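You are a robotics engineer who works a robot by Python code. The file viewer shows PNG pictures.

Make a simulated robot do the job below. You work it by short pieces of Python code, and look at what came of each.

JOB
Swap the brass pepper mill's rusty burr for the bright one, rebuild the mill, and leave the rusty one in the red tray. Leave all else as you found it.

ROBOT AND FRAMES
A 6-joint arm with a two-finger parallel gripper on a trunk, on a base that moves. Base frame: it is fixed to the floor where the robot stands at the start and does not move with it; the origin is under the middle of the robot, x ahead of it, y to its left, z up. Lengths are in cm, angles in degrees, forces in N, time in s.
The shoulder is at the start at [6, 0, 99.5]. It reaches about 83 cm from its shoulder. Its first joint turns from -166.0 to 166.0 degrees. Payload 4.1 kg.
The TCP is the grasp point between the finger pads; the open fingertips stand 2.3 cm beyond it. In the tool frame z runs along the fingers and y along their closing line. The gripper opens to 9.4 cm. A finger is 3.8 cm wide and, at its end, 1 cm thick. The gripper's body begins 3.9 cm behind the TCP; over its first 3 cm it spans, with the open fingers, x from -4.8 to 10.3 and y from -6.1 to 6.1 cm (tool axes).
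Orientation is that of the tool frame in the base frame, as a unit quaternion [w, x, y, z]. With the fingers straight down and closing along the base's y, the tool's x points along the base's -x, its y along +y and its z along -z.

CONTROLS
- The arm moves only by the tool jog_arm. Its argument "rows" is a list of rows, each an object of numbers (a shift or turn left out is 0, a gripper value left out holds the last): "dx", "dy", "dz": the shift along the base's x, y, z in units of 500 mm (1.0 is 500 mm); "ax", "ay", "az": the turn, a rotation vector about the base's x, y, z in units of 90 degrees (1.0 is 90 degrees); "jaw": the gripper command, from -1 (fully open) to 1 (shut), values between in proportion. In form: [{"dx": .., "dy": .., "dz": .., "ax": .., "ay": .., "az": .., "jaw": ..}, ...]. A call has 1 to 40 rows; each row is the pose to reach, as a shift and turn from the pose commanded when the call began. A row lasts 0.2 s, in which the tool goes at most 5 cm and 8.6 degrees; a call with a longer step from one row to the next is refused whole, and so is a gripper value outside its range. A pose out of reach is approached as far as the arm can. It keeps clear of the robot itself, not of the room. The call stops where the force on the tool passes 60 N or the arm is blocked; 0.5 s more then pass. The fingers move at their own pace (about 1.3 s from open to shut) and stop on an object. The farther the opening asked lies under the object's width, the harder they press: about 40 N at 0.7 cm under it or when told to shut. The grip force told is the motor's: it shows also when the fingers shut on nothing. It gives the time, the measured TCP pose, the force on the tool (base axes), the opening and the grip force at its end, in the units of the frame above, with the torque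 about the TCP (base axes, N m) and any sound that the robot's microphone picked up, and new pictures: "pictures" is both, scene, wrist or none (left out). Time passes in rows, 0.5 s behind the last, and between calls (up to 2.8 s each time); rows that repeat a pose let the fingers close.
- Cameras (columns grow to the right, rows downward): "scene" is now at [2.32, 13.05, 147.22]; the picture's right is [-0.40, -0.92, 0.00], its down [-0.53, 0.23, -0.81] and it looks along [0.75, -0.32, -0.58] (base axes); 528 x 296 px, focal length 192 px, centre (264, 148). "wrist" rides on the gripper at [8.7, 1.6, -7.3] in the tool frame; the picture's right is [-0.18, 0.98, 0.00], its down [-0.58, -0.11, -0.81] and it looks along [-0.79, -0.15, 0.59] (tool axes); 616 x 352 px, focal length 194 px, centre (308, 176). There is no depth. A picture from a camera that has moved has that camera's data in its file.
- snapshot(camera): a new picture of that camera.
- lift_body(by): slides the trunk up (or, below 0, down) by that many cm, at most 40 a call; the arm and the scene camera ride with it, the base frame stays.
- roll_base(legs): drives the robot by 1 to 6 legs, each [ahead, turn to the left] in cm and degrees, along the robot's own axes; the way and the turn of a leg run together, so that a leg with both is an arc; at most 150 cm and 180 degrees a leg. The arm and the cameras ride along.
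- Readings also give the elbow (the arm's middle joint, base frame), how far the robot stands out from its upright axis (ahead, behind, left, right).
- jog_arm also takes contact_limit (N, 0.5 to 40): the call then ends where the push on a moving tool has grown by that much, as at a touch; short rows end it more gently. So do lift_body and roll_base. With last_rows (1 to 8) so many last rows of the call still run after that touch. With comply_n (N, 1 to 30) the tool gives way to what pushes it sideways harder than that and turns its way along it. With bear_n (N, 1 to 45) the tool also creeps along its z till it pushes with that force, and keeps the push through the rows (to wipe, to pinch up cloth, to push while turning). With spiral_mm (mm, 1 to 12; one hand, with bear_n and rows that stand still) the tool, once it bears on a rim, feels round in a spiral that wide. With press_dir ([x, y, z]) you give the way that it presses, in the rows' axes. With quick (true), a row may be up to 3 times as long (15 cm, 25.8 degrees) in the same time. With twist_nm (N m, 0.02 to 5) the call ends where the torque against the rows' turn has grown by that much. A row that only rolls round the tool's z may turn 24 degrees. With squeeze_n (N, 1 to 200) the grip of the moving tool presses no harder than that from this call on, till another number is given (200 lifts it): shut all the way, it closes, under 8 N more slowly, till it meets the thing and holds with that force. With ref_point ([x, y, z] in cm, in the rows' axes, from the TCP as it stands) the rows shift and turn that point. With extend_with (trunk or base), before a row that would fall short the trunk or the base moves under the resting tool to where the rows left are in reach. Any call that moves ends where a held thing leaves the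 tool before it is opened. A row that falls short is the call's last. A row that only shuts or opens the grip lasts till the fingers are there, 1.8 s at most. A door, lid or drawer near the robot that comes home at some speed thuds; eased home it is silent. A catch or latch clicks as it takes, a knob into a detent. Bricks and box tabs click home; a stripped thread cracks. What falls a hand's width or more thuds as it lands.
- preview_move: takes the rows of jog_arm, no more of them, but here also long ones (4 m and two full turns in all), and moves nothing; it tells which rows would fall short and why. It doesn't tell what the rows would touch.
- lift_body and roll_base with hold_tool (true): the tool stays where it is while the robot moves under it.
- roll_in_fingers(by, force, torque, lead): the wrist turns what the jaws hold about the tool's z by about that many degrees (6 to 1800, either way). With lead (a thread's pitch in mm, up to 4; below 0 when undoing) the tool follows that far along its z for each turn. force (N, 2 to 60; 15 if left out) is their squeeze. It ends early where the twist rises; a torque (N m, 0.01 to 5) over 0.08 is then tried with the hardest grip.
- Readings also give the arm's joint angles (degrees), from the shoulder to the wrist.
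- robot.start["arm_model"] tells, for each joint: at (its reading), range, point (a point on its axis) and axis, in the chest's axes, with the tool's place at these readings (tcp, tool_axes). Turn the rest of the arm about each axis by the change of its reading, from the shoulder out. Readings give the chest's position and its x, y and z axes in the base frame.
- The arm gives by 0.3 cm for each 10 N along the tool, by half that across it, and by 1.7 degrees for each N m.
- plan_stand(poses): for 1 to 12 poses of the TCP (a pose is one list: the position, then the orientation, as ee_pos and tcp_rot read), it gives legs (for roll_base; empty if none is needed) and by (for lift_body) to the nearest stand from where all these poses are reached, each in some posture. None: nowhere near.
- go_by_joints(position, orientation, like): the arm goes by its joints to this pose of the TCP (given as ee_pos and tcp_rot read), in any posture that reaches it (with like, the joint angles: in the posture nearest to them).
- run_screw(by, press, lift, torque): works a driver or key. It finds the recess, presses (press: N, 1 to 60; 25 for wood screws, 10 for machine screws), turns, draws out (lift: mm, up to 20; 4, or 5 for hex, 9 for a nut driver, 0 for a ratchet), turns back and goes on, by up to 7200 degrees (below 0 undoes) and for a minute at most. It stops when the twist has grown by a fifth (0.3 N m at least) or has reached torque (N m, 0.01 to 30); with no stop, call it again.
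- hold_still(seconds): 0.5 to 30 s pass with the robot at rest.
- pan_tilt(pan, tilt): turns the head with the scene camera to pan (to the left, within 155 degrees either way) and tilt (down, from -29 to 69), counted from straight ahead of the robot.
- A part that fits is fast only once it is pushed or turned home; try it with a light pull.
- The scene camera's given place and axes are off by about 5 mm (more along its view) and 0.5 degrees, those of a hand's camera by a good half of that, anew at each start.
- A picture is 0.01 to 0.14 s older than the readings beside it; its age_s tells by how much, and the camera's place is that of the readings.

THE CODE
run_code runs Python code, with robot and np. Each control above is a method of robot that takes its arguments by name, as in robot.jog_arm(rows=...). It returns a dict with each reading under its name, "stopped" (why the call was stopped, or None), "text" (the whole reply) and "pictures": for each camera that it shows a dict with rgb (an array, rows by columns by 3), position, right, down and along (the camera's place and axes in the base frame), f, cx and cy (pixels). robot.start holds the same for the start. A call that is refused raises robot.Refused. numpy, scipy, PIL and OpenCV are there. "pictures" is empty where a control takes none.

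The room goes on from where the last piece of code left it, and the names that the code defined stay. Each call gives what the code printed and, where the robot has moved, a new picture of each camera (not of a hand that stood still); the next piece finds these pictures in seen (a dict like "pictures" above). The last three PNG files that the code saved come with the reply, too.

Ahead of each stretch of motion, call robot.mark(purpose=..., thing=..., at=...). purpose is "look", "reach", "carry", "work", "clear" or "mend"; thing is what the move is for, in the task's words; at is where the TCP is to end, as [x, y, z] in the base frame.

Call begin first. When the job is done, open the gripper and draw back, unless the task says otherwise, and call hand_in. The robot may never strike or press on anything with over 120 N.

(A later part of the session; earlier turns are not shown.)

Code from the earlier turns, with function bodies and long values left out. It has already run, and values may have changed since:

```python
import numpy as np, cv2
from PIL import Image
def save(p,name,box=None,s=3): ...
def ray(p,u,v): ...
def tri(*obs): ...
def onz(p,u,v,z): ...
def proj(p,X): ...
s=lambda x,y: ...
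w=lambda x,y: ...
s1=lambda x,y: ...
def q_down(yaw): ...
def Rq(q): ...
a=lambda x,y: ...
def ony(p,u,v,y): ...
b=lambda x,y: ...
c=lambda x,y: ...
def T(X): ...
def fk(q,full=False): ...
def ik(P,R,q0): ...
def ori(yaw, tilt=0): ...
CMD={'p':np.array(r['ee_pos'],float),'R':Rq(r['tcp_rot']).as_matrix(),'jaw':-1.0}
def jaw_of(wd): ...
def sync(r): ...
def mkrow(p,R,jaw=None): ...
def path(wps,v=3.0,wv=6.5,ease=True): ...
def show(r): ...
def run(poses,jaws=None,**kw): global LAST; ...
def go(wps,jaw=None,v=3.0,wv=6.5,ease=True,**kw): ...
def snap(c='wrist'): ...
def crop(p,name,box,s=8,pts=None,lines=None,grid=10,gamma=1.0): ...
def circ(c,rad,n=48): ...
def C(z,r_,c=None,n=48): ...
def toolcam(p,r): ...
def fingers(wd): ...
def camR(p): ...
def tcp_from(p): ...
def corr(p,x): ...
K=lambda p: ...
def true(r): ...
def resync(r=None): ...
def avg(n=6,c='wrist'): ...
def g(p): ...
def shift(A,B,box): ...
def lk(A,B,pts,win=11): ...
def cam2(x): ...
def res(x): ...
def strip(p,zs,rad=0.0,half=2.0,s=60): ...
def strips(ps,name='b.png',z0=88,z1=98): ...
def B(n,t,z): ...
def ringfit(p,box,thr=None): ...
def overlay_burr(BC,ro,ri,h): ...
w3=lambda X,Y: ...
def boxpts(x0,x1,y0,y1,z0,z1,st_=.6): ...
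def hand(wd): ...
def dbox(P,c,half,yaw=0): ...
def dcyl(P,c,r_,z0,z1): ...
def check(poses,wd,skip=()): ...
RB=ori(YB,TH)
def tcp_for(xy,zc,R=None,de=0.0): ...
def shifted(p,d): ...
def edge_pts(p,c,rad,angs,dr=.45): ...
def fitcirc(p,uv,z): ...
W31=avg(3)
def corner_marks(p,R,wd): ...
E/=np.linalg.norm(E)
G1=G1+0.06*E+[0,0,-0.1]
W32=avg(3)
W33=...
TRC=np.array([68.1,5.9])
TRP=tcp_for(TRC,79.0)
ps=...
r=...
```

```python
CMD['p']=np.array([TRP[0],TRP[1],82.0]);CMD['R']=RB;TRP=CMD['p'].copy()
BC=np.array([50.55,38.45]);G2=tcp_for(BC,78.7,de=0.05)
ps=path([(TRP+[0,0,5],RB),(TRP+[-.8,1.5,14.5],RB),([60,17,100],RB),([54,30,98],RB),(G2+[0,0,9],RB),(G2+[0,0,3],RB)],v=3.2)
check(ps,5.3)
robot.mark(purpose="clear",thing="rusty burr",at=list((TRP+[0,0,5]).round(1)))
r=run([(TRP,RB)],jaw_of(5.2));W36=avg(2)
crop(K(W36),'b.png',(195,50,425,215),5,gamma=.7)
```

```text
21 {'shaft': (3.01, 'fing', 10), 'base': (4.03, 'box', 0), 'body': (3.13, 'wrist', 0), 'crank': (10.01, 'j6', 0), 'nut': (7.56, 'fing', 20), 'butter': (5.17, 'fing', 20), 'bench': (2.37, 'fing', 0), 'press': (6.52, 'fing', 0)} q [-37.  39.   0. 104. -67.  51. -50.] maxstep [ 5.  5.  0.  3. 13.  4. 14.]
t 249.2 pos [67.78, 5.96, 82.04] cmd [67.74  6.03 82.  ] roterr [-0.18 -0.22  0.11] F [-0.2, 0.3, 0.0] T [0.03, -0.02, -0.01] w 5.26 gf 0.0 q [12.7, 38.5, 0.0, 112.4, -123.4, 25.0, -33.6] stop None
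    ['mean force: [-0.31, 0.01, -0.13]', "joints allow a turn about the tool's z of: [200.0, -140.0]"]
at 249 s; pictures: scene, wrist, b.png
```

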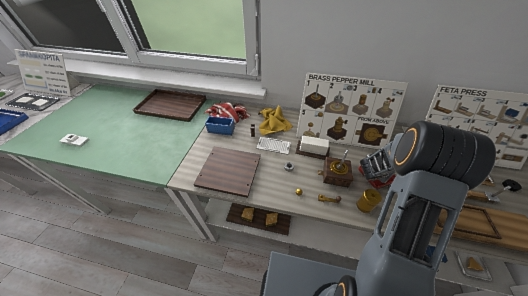

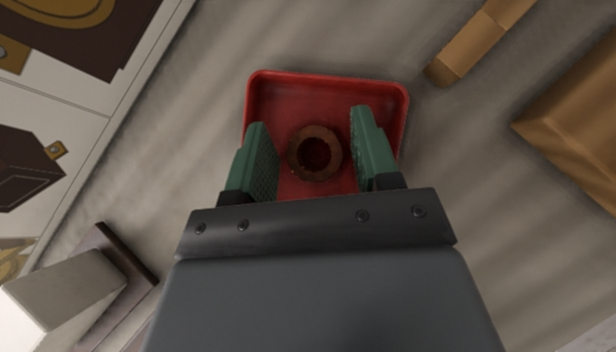

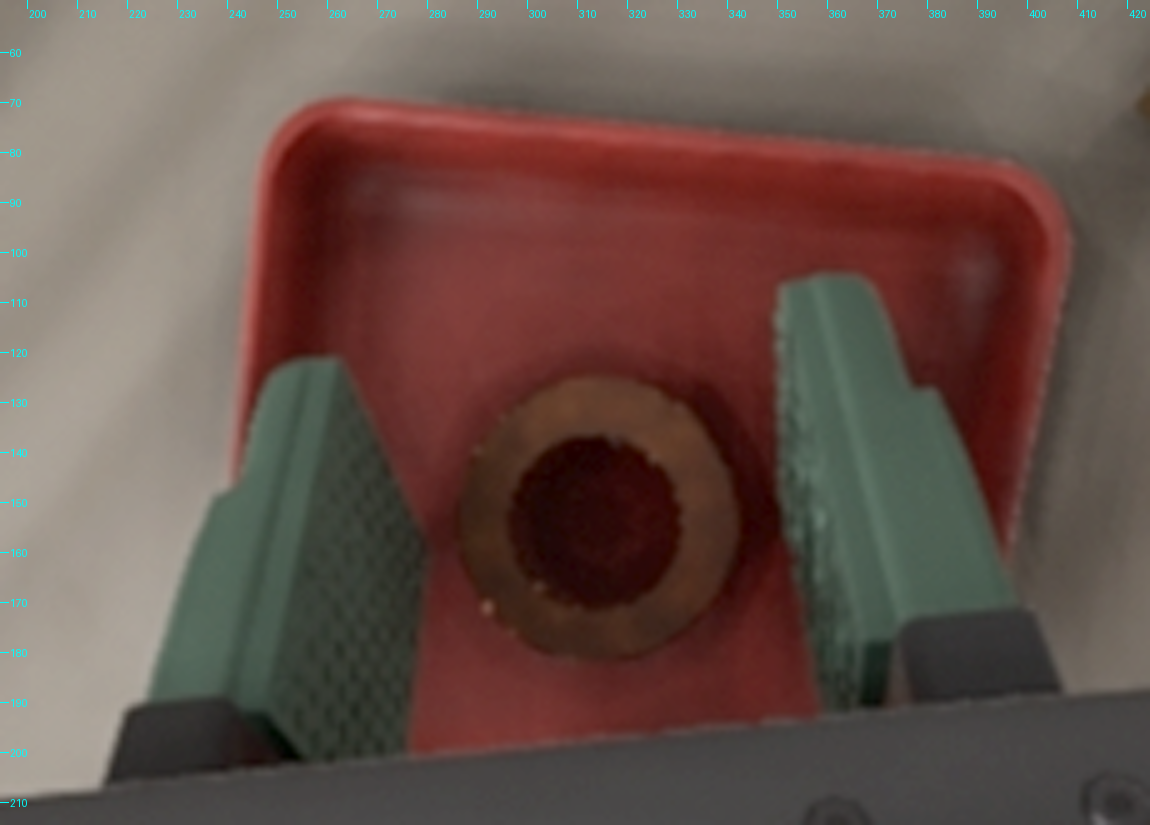

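```python
robot.mark(purpose="reach",thing="bright burr",at=list(G2.round(1)))
r=run(ps,pictures='both');W37=avg(3);print(true(r))
c37=crop(K(W37),'a.png',(255,100,375,205),10,lines=[circ([*BC,79.58],1.95),circ([*BC,79.58],1.2,24)],gamma=.8)
```

```text
t 253.8 pos [50.07, 38.48, 84.66] cmd [50.14 38.6  84.66] roterr [ 0.05 -0.15  0.19] F [0.0, 0.2, -0.1] T [0.03, -0.01, -0.01] w 5.26 gf 0.0 q [-37.1, 39.2, 0.0, 104.0, -67.8, 50.8, -49.3] stop None
    ["joints allow a turn about the tool's z of: [220.0, -120.0]"]
[50.14 38.43 84.75]
at 254 s; pictures: scene, wrist, a.png
```

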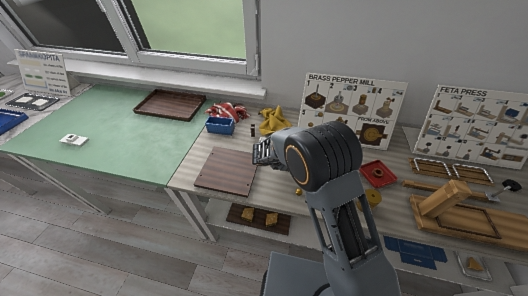

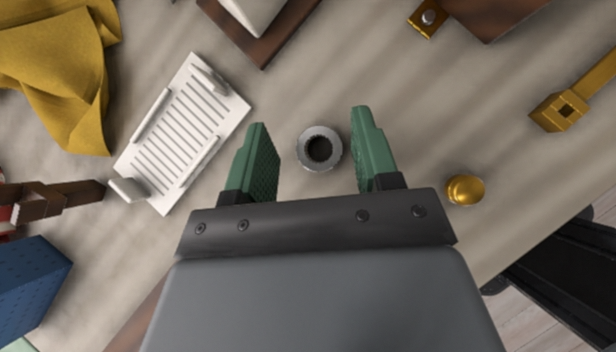

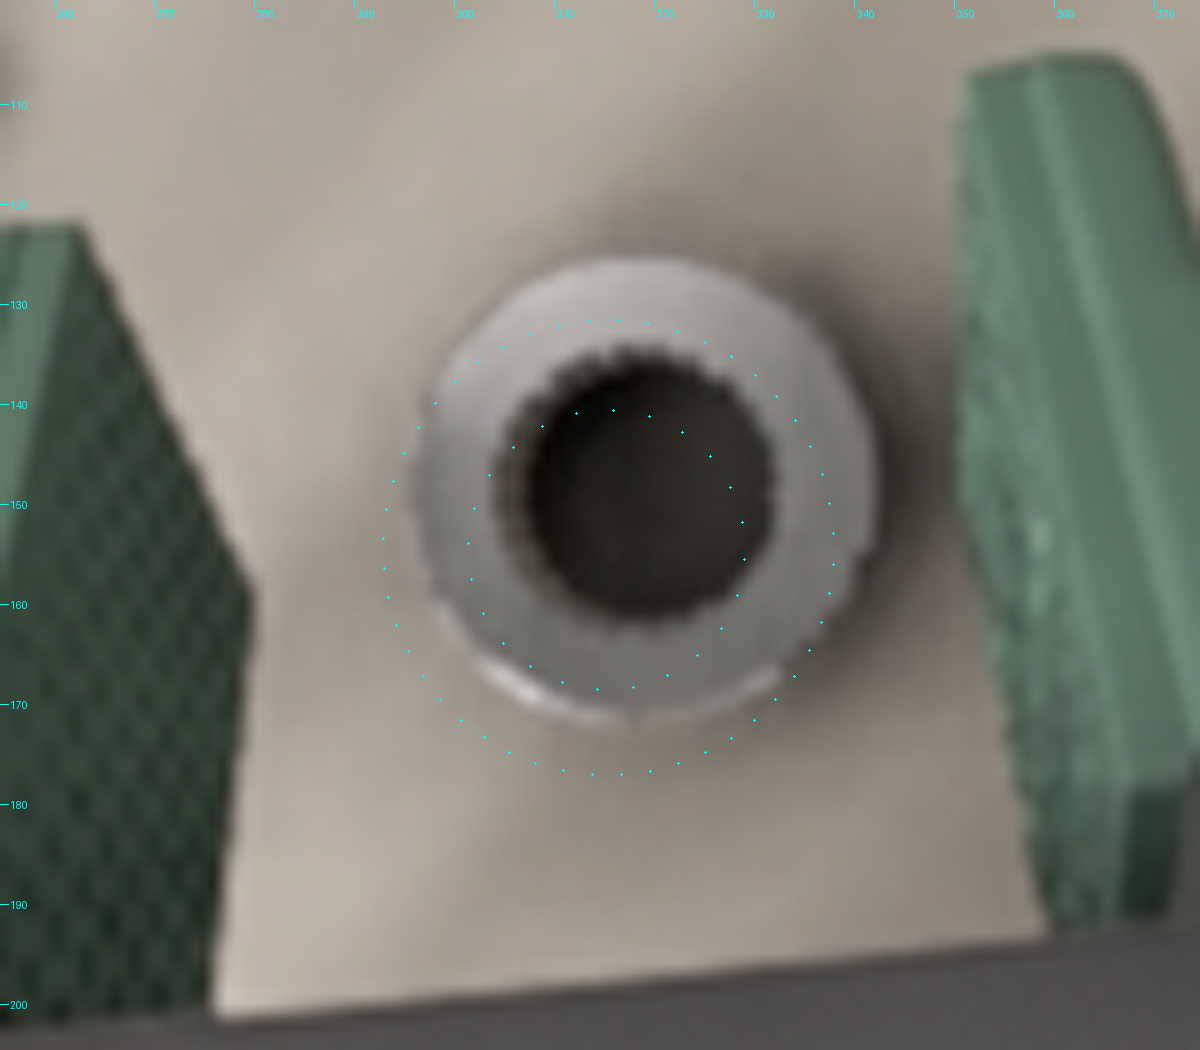

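```python
def at_cmd(p,P=None,R=None):
    """the picture's camera, placed by the commanded pose (which is steadier than the reading)"""
    P=CMD['p'] if P is None else P;t,Rr=tcp_from(p);return shifted(K(p),np.array(P)-t)
b_=onz(at_cmd(W37),318.3,148.5,79.58);print(b_)
ref=onz(at_cmd(W32,G1),313.6,154.0,85.3);print('rusty rel',ref-G1)
G2=np.r_[b_[:2]-(ref-G1)[:2],81.62];print(G2)
r=go([(G2+[0,0,1.3],RB),(G2,RB)],v=1.0,pictures='wrist')
W38=avg(3);print(true(r))
crop(K(W38),'a.png',(235,90,385,205),8,gamma=.7)
```

```text
[50.89 38.13 79.58]
rusty rel [ 0.41663733 -0.23160686 -1.97816826]
[50.47336267 38.36160686 81.62      ]
t 255.3 pos [50.47, 38.28, 81.57] cmd [50.47 38.36 81.62] roterr [ 0.05 -0.15  0.19] F [0.6, 0.7, 1.0] T [-0.02, -0.03, 0.03] w 5.26 gf 0.1 q [-36.6, 43.3, 0.0, 103.3, -70.7, 49.3, -45.2] stop None
    ["joints allow a turn about the tool's z of: [210.0, -120.0]"]
[50.4  38.25 81.67]
at 255 s; pictures: scene, wrist, a.png
```

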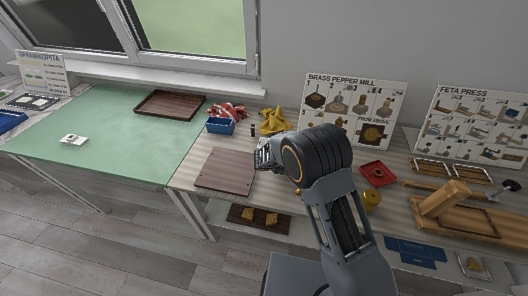

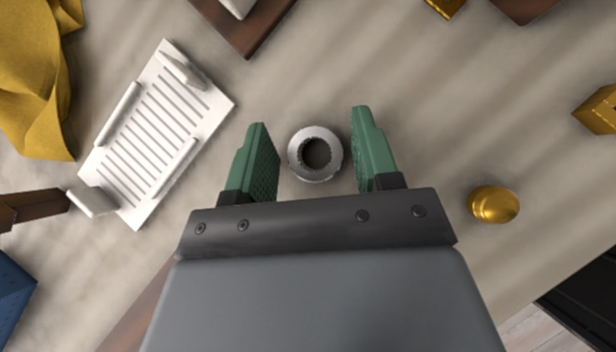

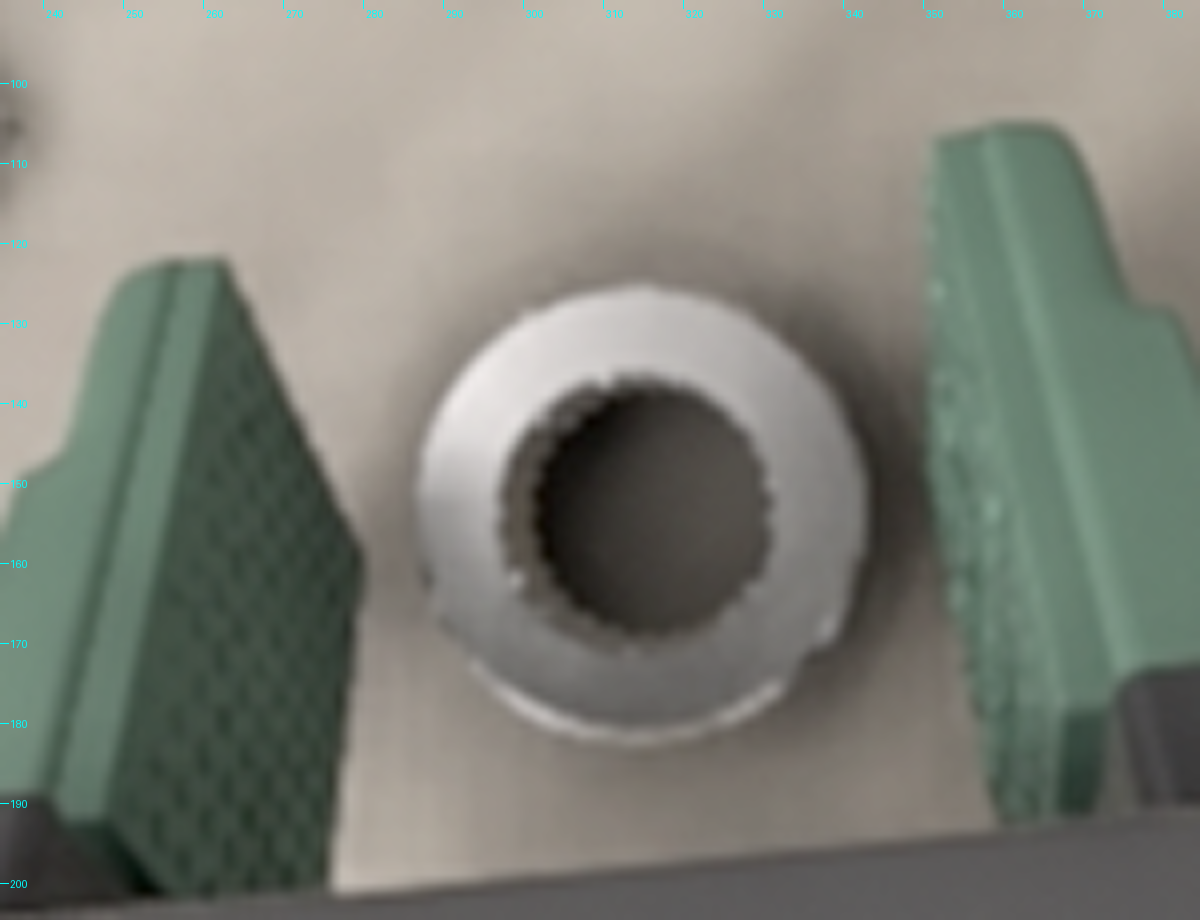

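```python
G2=G2+[0,0,.04]
r=run([(G2,RB)]*4,[1.0]*4,squeeze_n=30,pictures='wrist');W39=avg(3)
crop(K(W39),'b.png',(235,90,385,205),7,gamma=.7)
if 3.7<r['grip_width']<4.0:
    robot.mark(purpose="carry",thing="bright burr",at=list(G1.round(1)))
    ps=path([(G2+[0,0,4],RB),(G2+[1.5,-3.5,13.5],RB),(G1+[-2.2,5.2,12],RB),(G1+[0,0,11.5],RB)],v=2.8)
    check(ps,3.9)
    r=run(ps,pictures='both');W40=avg(3);print(true(r))
    crop(K(W40),'a.png',(265,105,365,200),11,gamma=.8)
```

```text
t 257.1 pos [50.36, 38.52, 81.61] cmd [50.47 38.36 81.66] roterr [ 0.05 -0.15  0.19] F [0.3, -0.3, 0.1] T [-0.01, 0.04, 0.01] w 3.85 gf 27.0 q [-36.6, 43.4, 0.0, 103.0, -70.6, 49.4, -45.5] stop None
    ['mean force: [0.48, -0.32, 0.64]', "joints allow a turn about the tool's z of: [210.0, -120.0]"]
14 {'shaft': (2.22, 'fing', 12), 'base': (10.8, 'fing', 0), 'body': (13.78, 'fing', 13), 'crank': (12.49, 'rail', 0), 'nut': (6.52, 'rail', 0), 'butter': (4.9, 'fing', 0), 'bench': (1.79, 'fing', 0), 'press': (23.4, 'fing', 13)} q [-12.  11.   0. 119. -67.  40. -76.] maxstep [3. 4. 0. 2. 2. 3. 4.]
t 260.2 pos [57.97, 20.36, 98.74] cmd [57.95 20.23 98.78] roterr [ 0.05 -0.15  0.19] F [-0.1, -0.5, -1.7] T [0.05, -0.01, 0.0] w 3.85 gf 26.5 q [-11.8, 11.0, 0.0, 118.6, -67.2, 39.5, -76.1] stop None
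    ["joints allow a turn about the tool's z of: [240.0, -90.0]"]
[57.8  20.27 98.91]
at 260 s; pictures: scene, wrist, b.png, a.png
```

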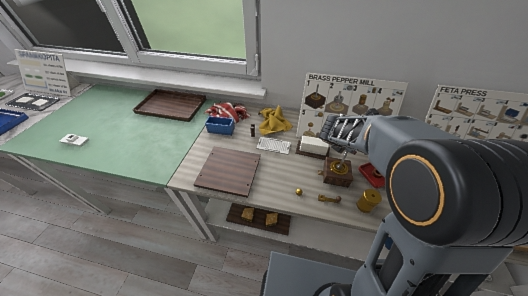

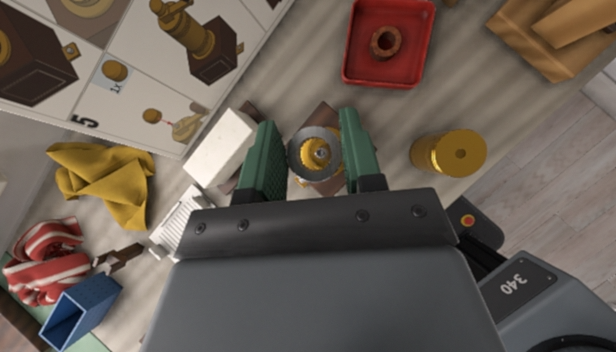

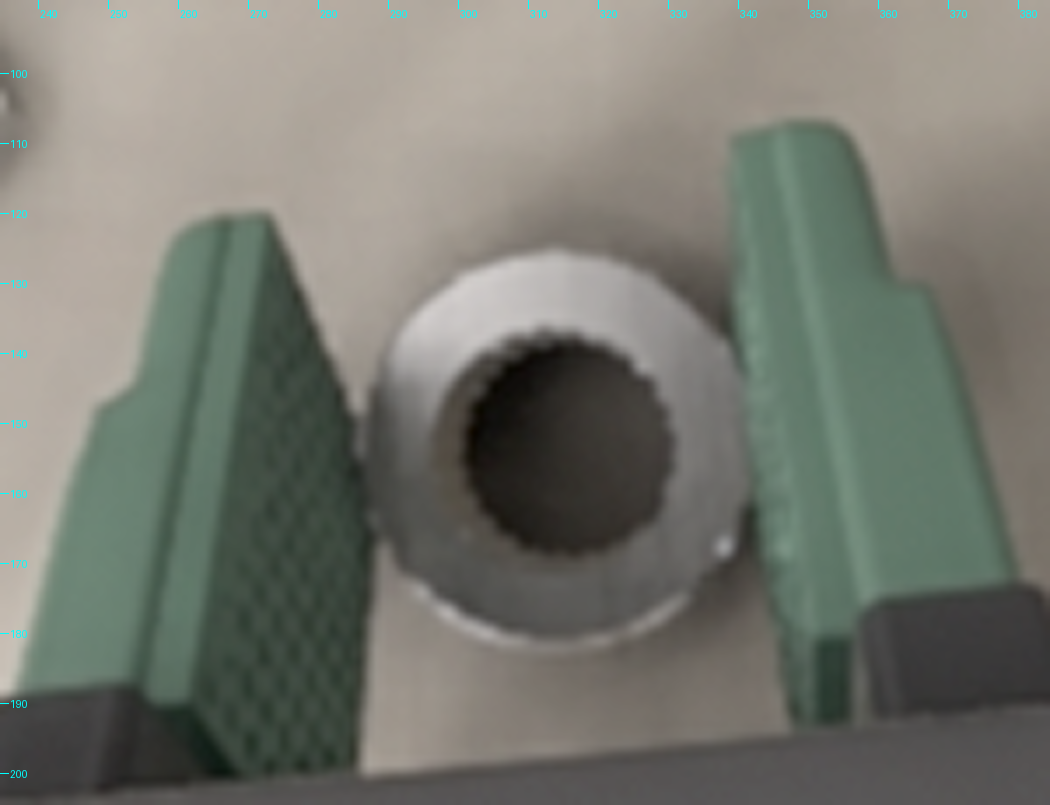

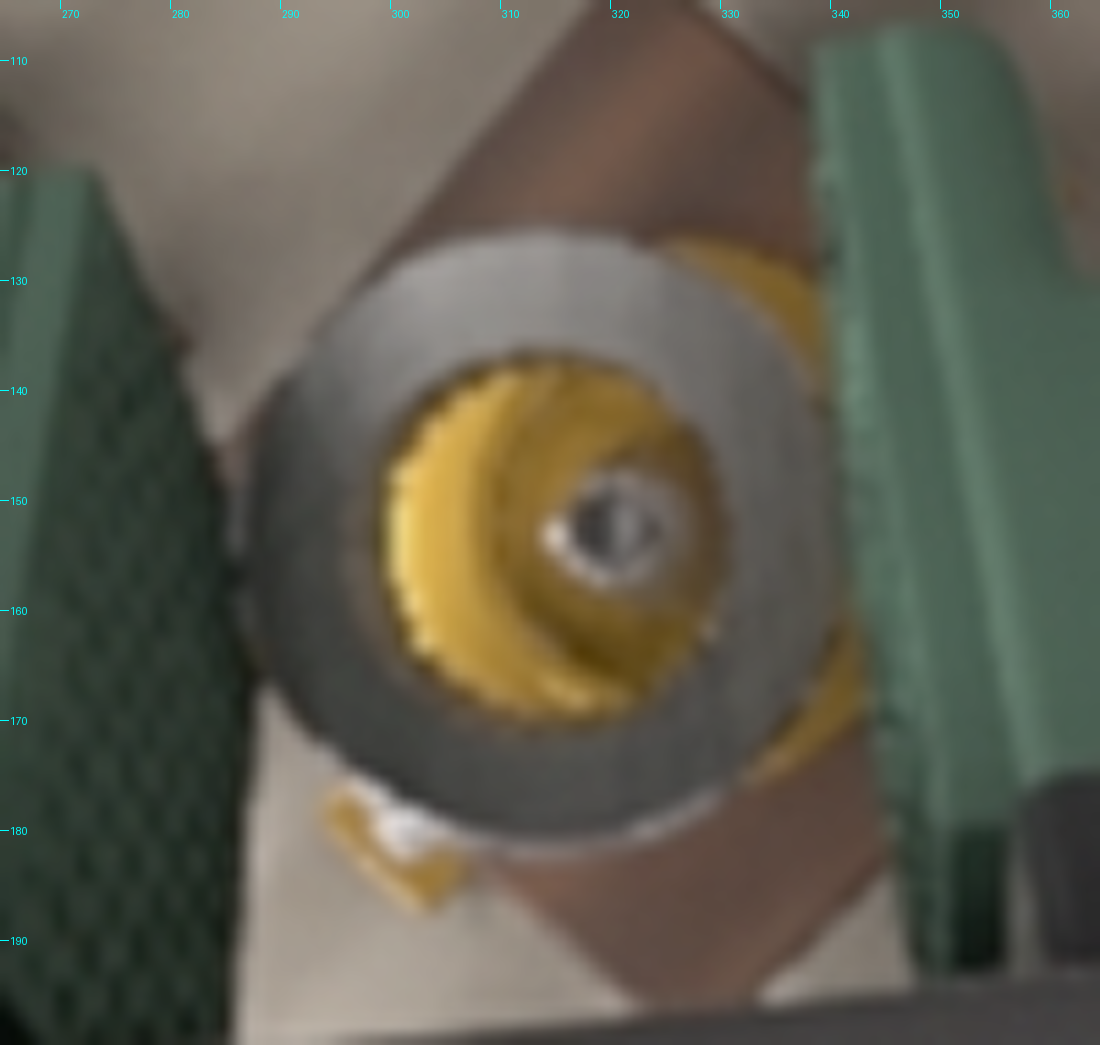

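```python
r=go([(G1+[0,0,8],RB),(G1+[0,0,2.3],RB)],v=1.8,pictures='wrist');W41=avg(3);print(true(r))
for n,bx in dict(peg=(286,148,304,167),bracket=(350,98,374,120),corner=(304,72,328,90),plate=(300,112,330,121),butter=(222,115,245,140),burr=(300,122,330,140)).items(): print(n,shift(g(W33),g(W41),bx))
crop(K(W41),'a.png',(235,90,385,205),8,gamma=.7)
```

```text
t 262.2 pos [57.92, 20.27, 89.53] cmd [57.95 20.23 89.58] roterr [ 0.05 -0.15  0.19] F [-0.1, -0.8, -0.7] T [0.02, 0.01, -0.03] w 3.85 gf 27.2 q [-11.7, 22.3, 0.0, 122.3, -86.4, 35.9, -52.0] stop None
    ["joints allow a turn about the tool's z of: [220.0, -120.0]"]
[57.84 20.12 89.64]
peg [ 0.93 -0.6  -0.8 ]
bracket [ 0.96  0.   -1.  ]
corner [ 0.99 -0.3  -1.3 ]
plate [ 0.99 -0.1  -1.1 ]
butter [ 0.98 -0.3  -0.5 ]
burr [ 0.3  1.7 -4.7]
at 262 s; pictures: scene, wrist, a.png
```

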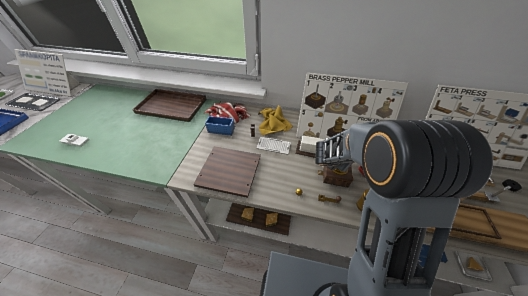

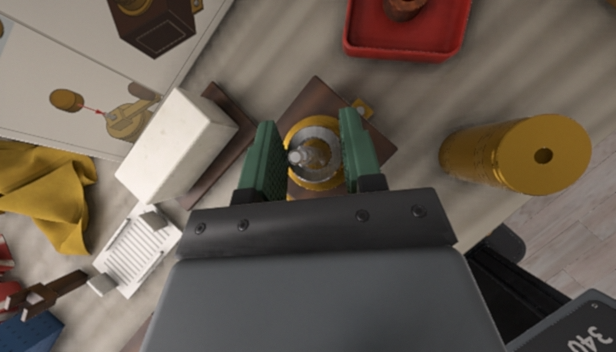

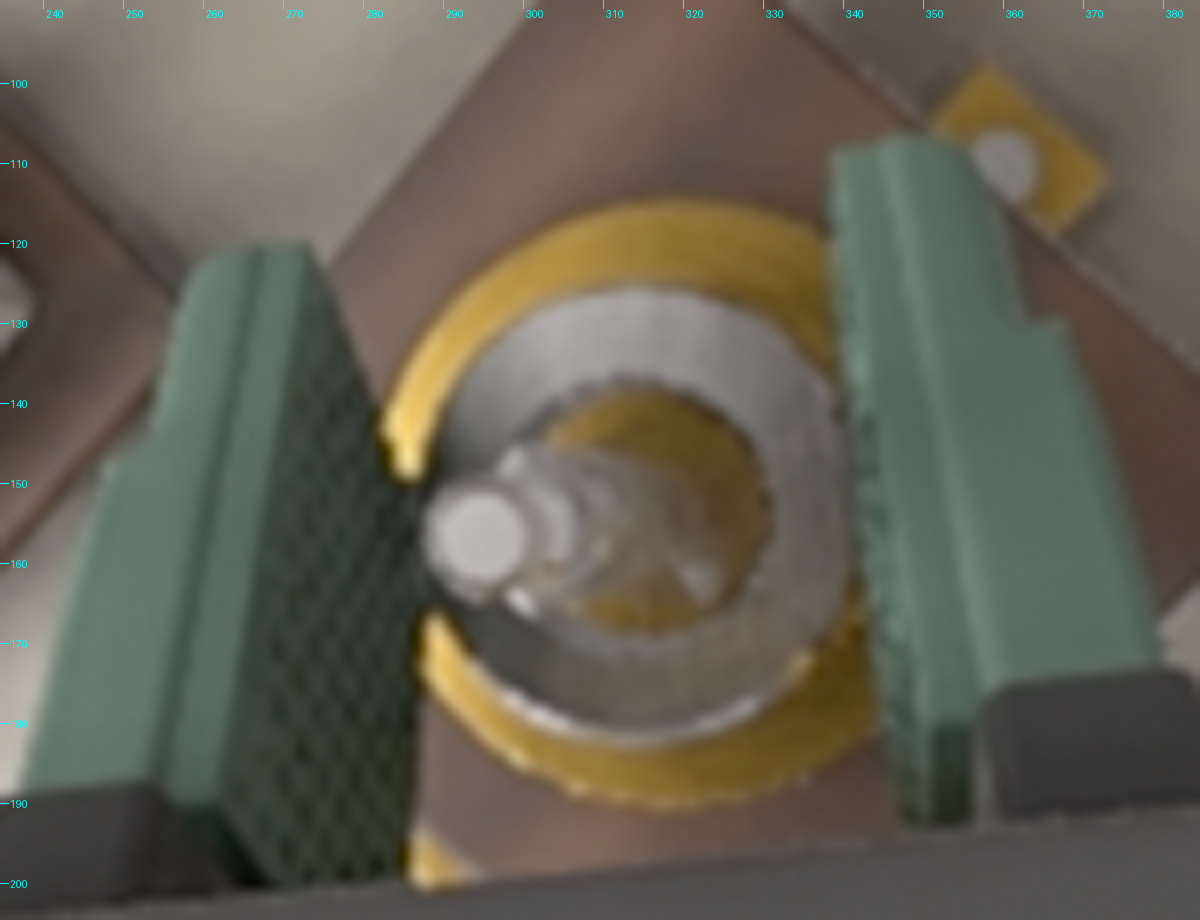

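```python
G3=G1+0.09*E
r=run([(G3+[0,0,dz],RB) for dz in (1.7,1.2,.85,.6,.4,.2,.05,-.1,-.25)],contact_limit=5,pictures='wrist');W42=avg(3);print(true(r))
for n,bx in dict(peg=(266,148,290,172),bracket=(352,92,378,116),plate=(300,106,330,116),butter=(228,115,252,140)).items(): print(n,shift(g(W32),g(W42),bx))
crop(K(W42),'a.png',(235,90,385,205),8,gamma=.7)
```

```text
t 263.9 pos [57.97, 20.15, 87.86] cmd [57.97 20.15 87.86] roterr [0. 0. 0.] F [0.1, -0.1, -1.2] T [0.0, -0.03, -0.05] w 3.87 gf 25.9 q [-11.6, 24.8, 0.0, 122.3, -89.8, 35.8, -47.9] stop stopped in row 6: the force on the tool changed by as much as was asked; the commanded pose now lies on the row's line, as far along as the tool got
    ["joints allow a turn about the tool's z of: [220.0, -120.0]", "stopped in row 6: the force on the tool changed by as much as was asked; the commanded pose now lies on the row's line, as far along as the tool got"]
[57.93 20.14 88.1 ]
peg [0.49 4.   1.8 ]
bracket [ 0.97 -0.5   1.2 ]
plate [0.98 0.7  2.  ]
butter [0.94 2.7  0.9 ]
at 264 s; pictures: scene, wrist, a.png
```

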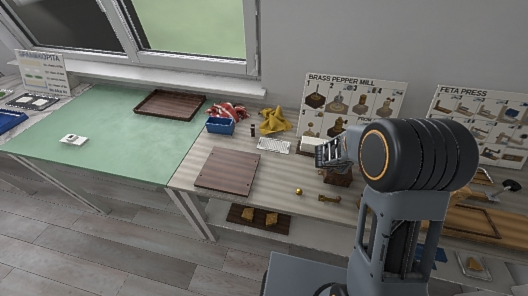

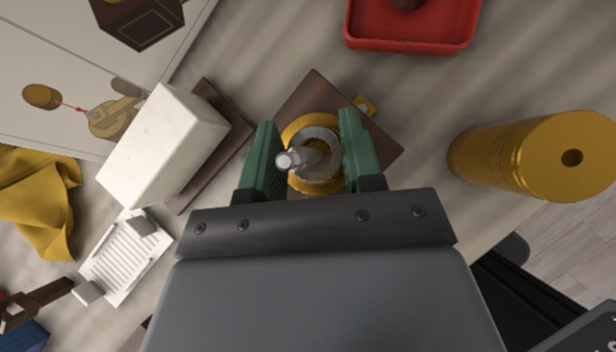

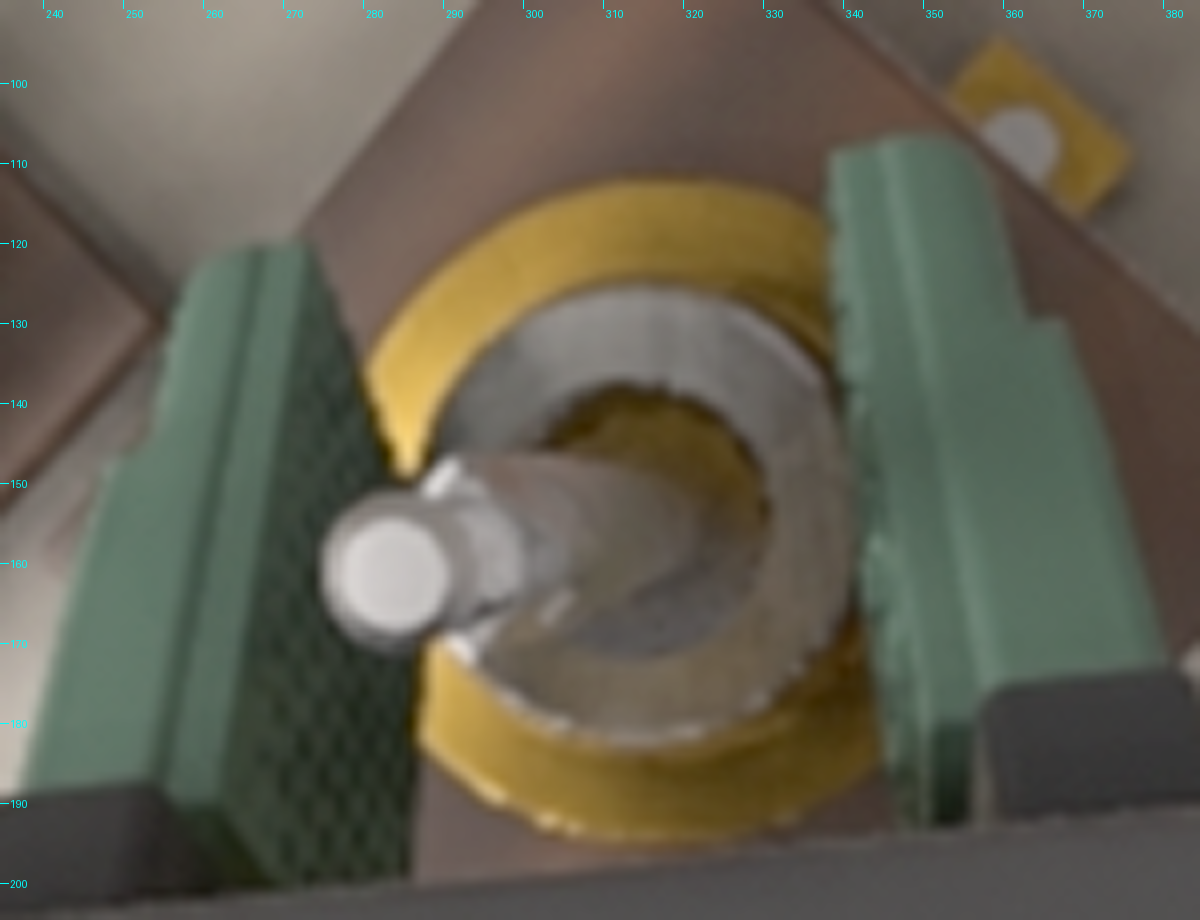

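```python
W42=avg(8)
def side(ps,box,s=10,gain=1.5,name='a.png'):
    x0,y0,x1,y1=box;ims=[]
    for p in ps:
        crop(dict(p,rgb=(p['rgb'].astype(float)*gain).clip(0,255).astype(np.uint8)),name,box,s,gamma=.8,grid=5);ims.append(np.array(Image.open(name)))
    Image.fromarray(np.hstack(ims)).save(name)
side([W32,W42],(278,105,350,200),11)
side([W39,W41],(278,105,350,200),11,name='b.png',gain=1.2)
for n,p in(('W32',W32),('W42',W42),('W41',W41),('W33',W33)):
    A=K(p);t=tcp_from(p)[0]
    c0_=onz(A,316.5,153,83.75)
    uv=edge_pts(A,c0_,3.41,np.r_[-60:15:5,125:195:5]);x=fitcirc(A,uv,83.75);print(n,t,(x-[t[0],t[1],0]).round(2))
```

```text
W32 [57.84 20.03 87.42] [ 0.38 -0.14  3.36]
W42 [57.93 20.14 88.1 ] [ 0.33 -0.14  3.39]
W41 [57.84 20.12 89.64] [ 0.4  -0.2   3.37]
W33 [57.93 20.35 89.65] [ 0.35 -0.17  3.36]
at 264 s; pictures: a.png, b.png
```

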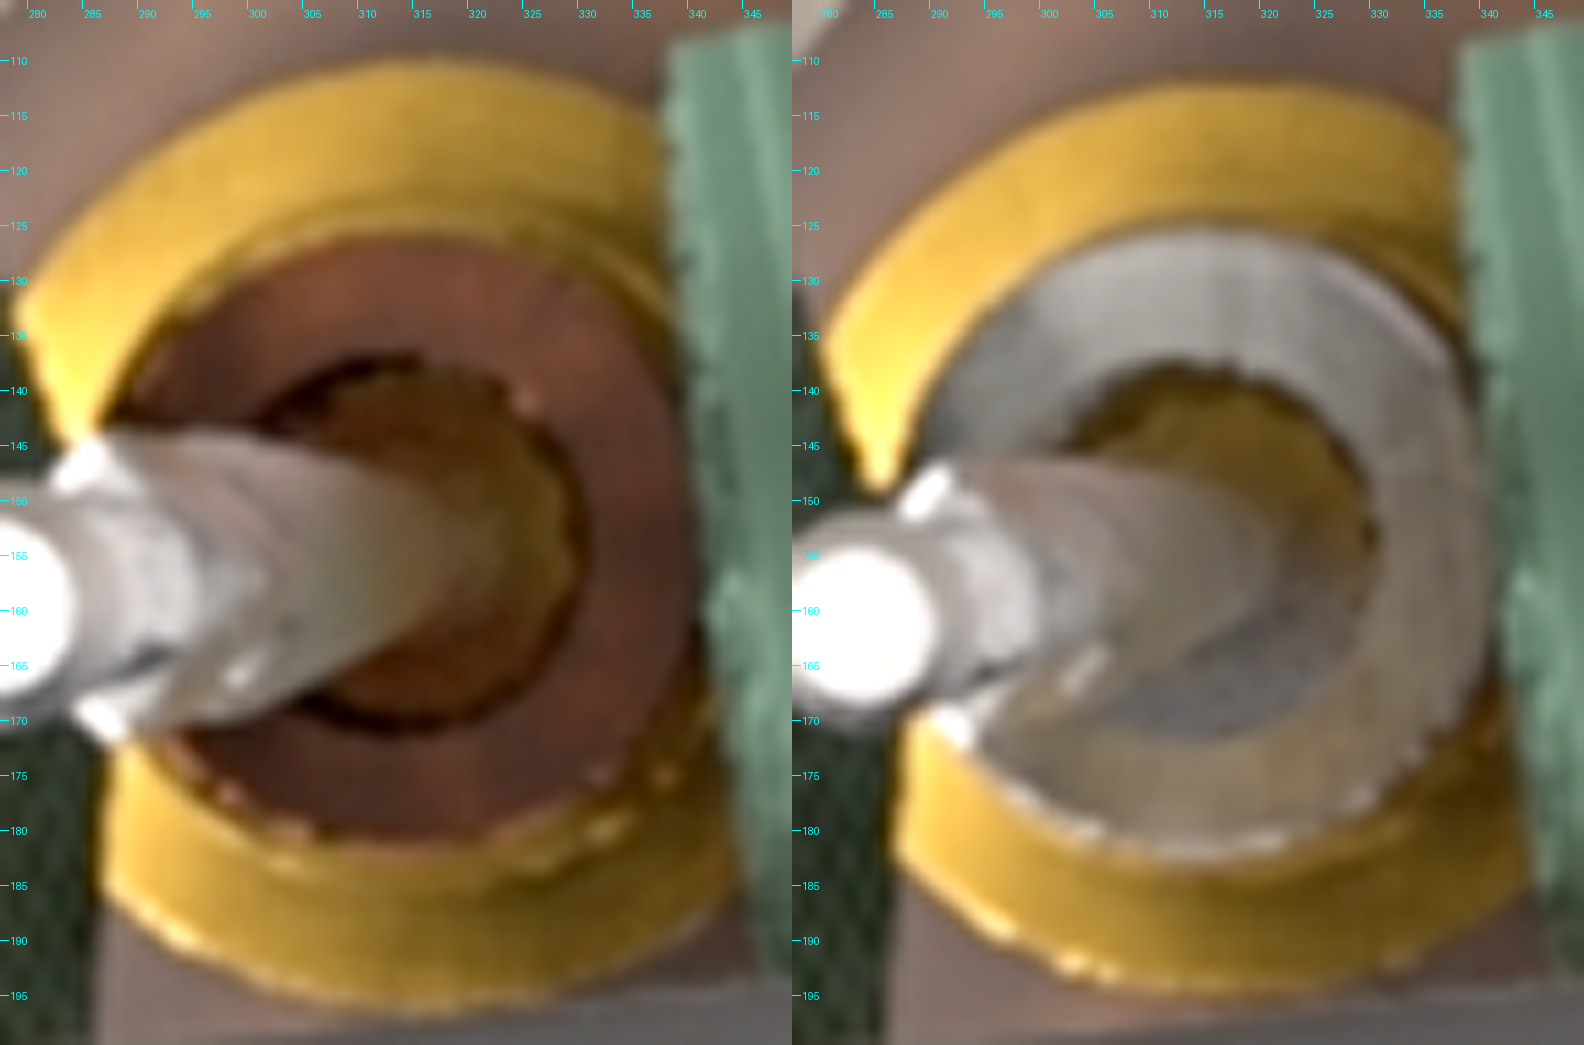

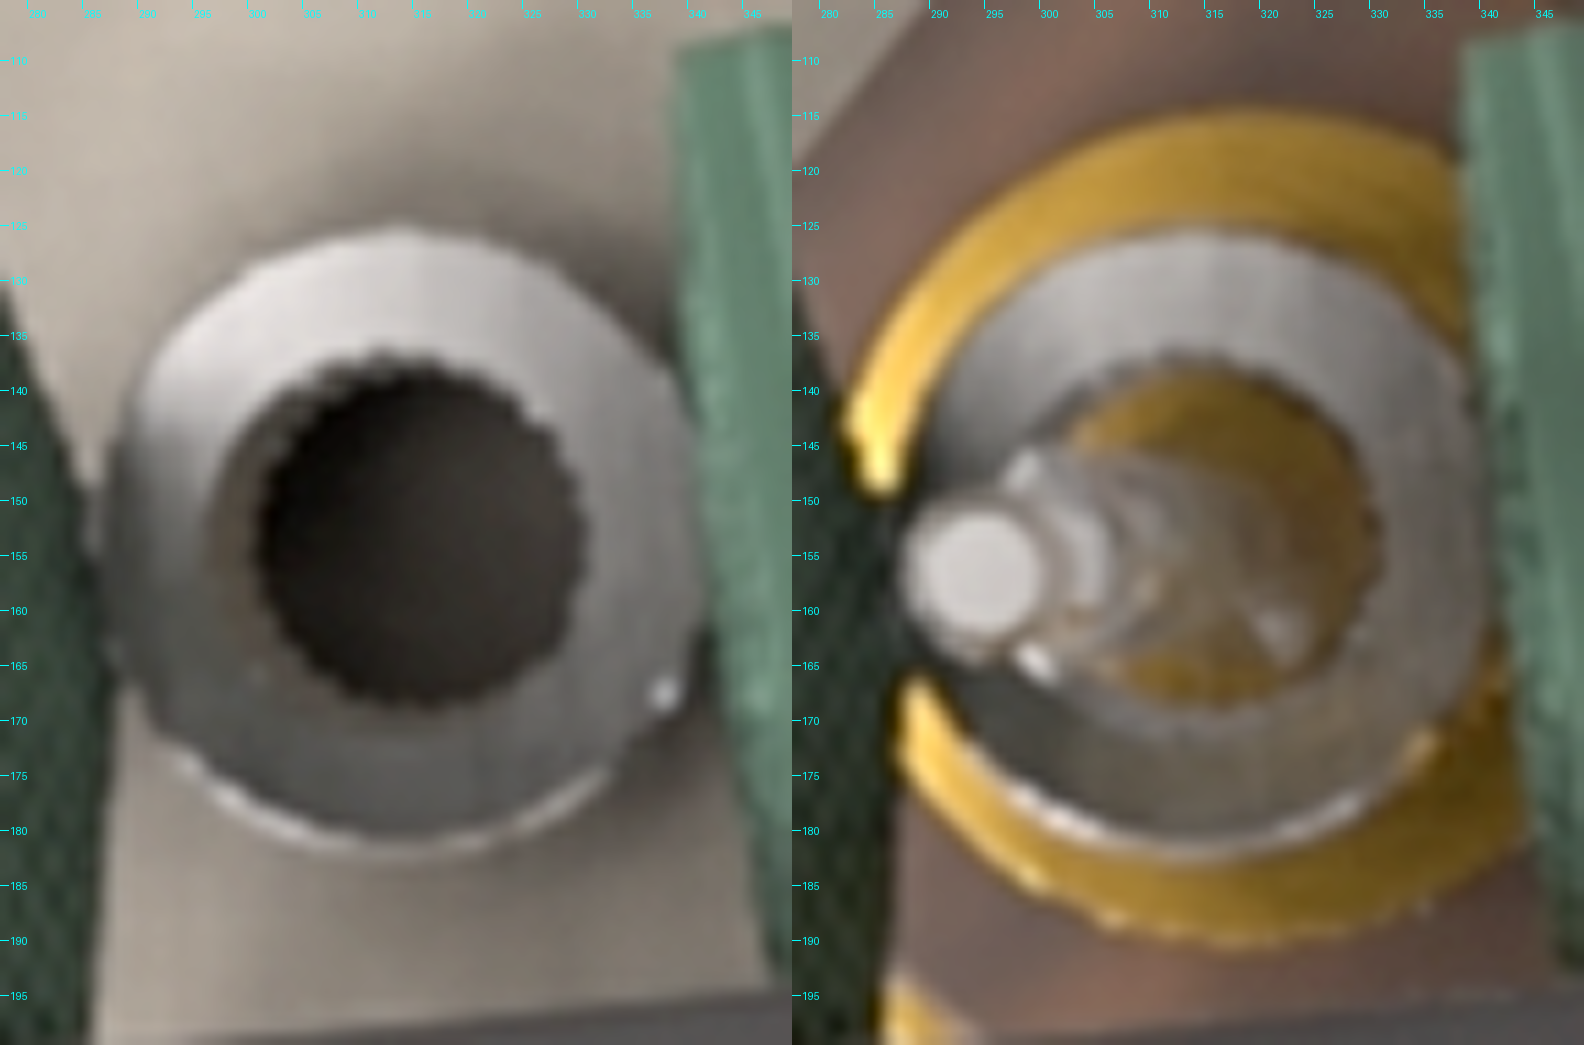

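```python
CMD['p']=np.array([G3[0],G3[1],87.85]);CMD['R']=RB
G4=G3+[-0.14,0.11,0]
robot.mark(purpose="mend",thing="bright burr",at=list(G4.round(1)))
r=run([(np.r_[G4[:2],z],RB) for z in (87.88,87.75,87.6,87.45,87.3,87.15,87.0)],contact_limit=7,pictures='wrist');W43=avg(6);print(true(r))
for n,bx in dict(peg=(266,148,290,172),bracket=(352,92,378,116),plate=(300,106,330,116),butter=(228,115,252,140)).items(): print(n,shift(g(W32),g(W43),bx))
side([W32,W43],(264,105,350,200),9)
```

```text
t 266.2 pos [57.93, 20.25, 87.35] cmd [57.93 20.25 87.35] roterr [0. 0. 0.] F [-0.9, -0.6, -0.7] T [-0.02, 0.0, -0.01] w 3.83 gf 25.6 q [-11.8, 25.6, 0.0, 122.4, -90.9, 35.9, -46.4] stop stopped in row 7: the force on the tool changed by as much as was asked; the commanded pose now lies on the row's line, as far along as the tool got
    ["joints allow a turn about the tool's z of: [220.0, -120.0]", "stopped in row 7: the force on the tool changed by as much as was asked; the commanded pose now lies on the row's line, as far along as the tool got"]
[57.9  20.29 87.53]
peg [ 0.97  1.9  -1.8 ]
bracket [ 0.96  0.9  -1.6 ]
plate [ 0.98  0.6  -1.3 ]
butter [ 0.98  0.5  -0.9 ]
at 266 s; pictures: scene, wrist, a.png
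```

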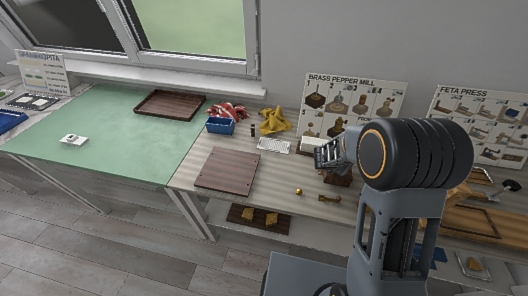

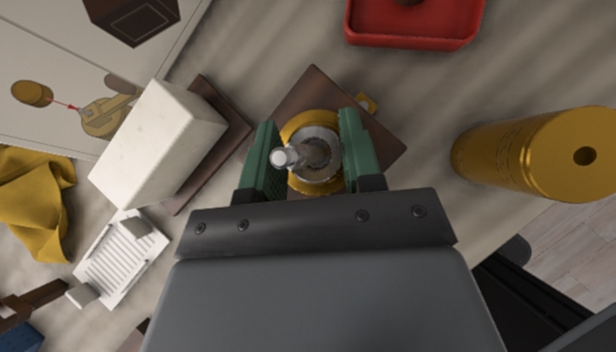

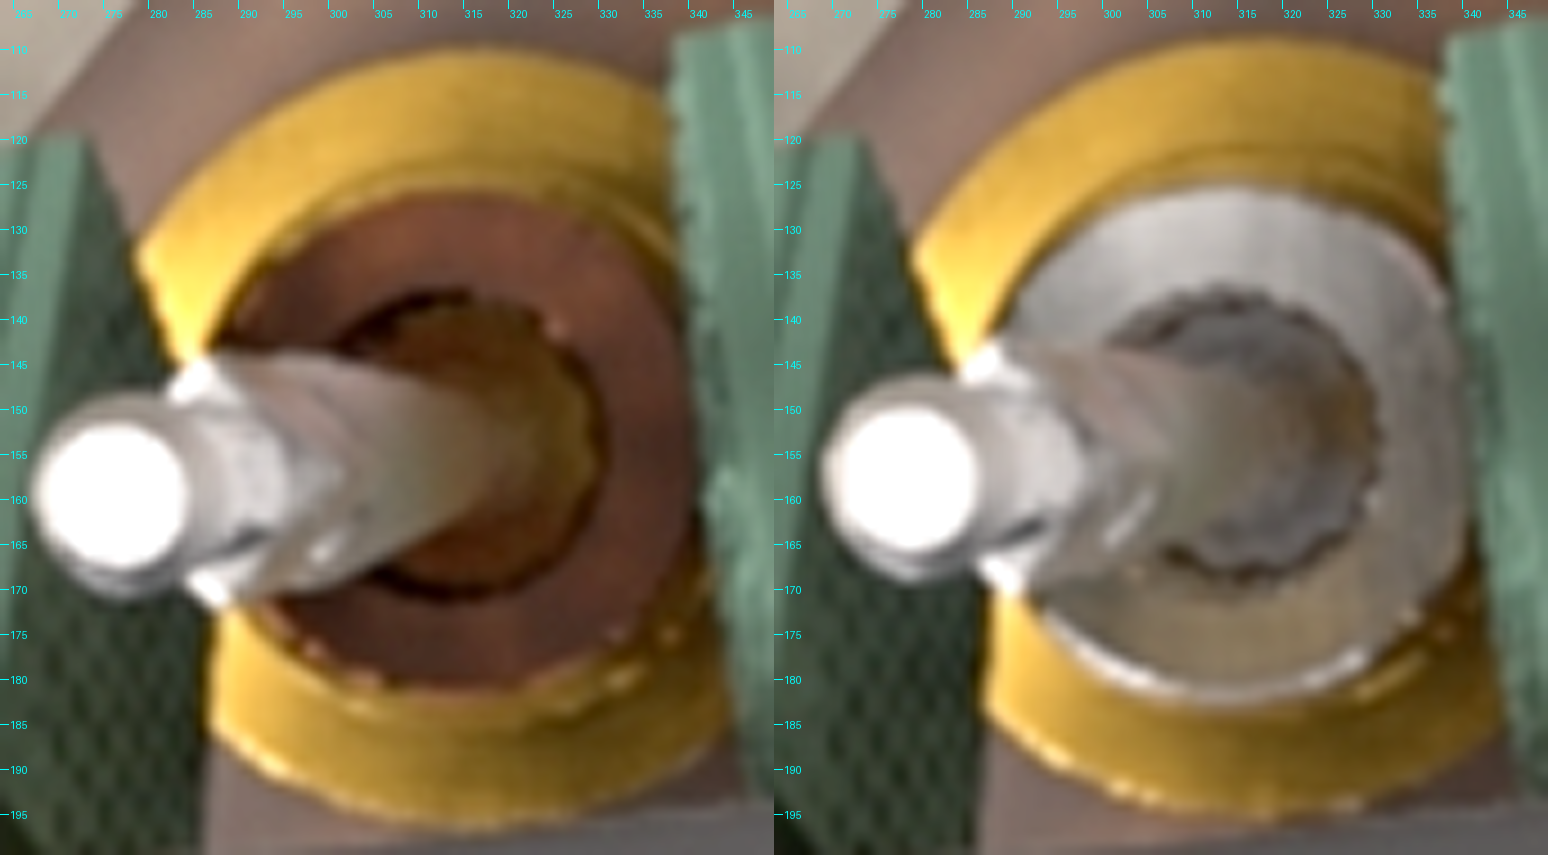

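```python
CMD['p']=np.array([G4[0],G4[1],87.33]);CMD['R']=RB;G4=CMD['p'].copy()
robot.mark(purpose="clear",thing="bright burr",at=list((G4-7.5*RB[:,2]).round(1)))
r=run([(G4,RB)],jaw_of(5.2));W44=avg(8)
side([W31,W44],(264,105,350,200),9)
side([W43,W44],(264,105,350,200),9,name='b.png')
```

```text
t 266.9 pos [57.93, 20.26, 87.34] cmd [57.9  20.31 87.33] roterr [ 0.05 -0.15  0.19] F [0.3, 0.0, 1.0] T [-0.02, -0.04, -0.01] w 5.25 gf 0.0 q [-11.8, 25.7, 0.0, 122.4, -90.9, 36.0, -46.4] stop None
    ['mean force: [0.18, -0.03, 0.23]', "joints allow a turn about the tool's z of: [220.0, -120.0]"]
at 267 s; pictures: scene, wrist, a.png, b.png
```

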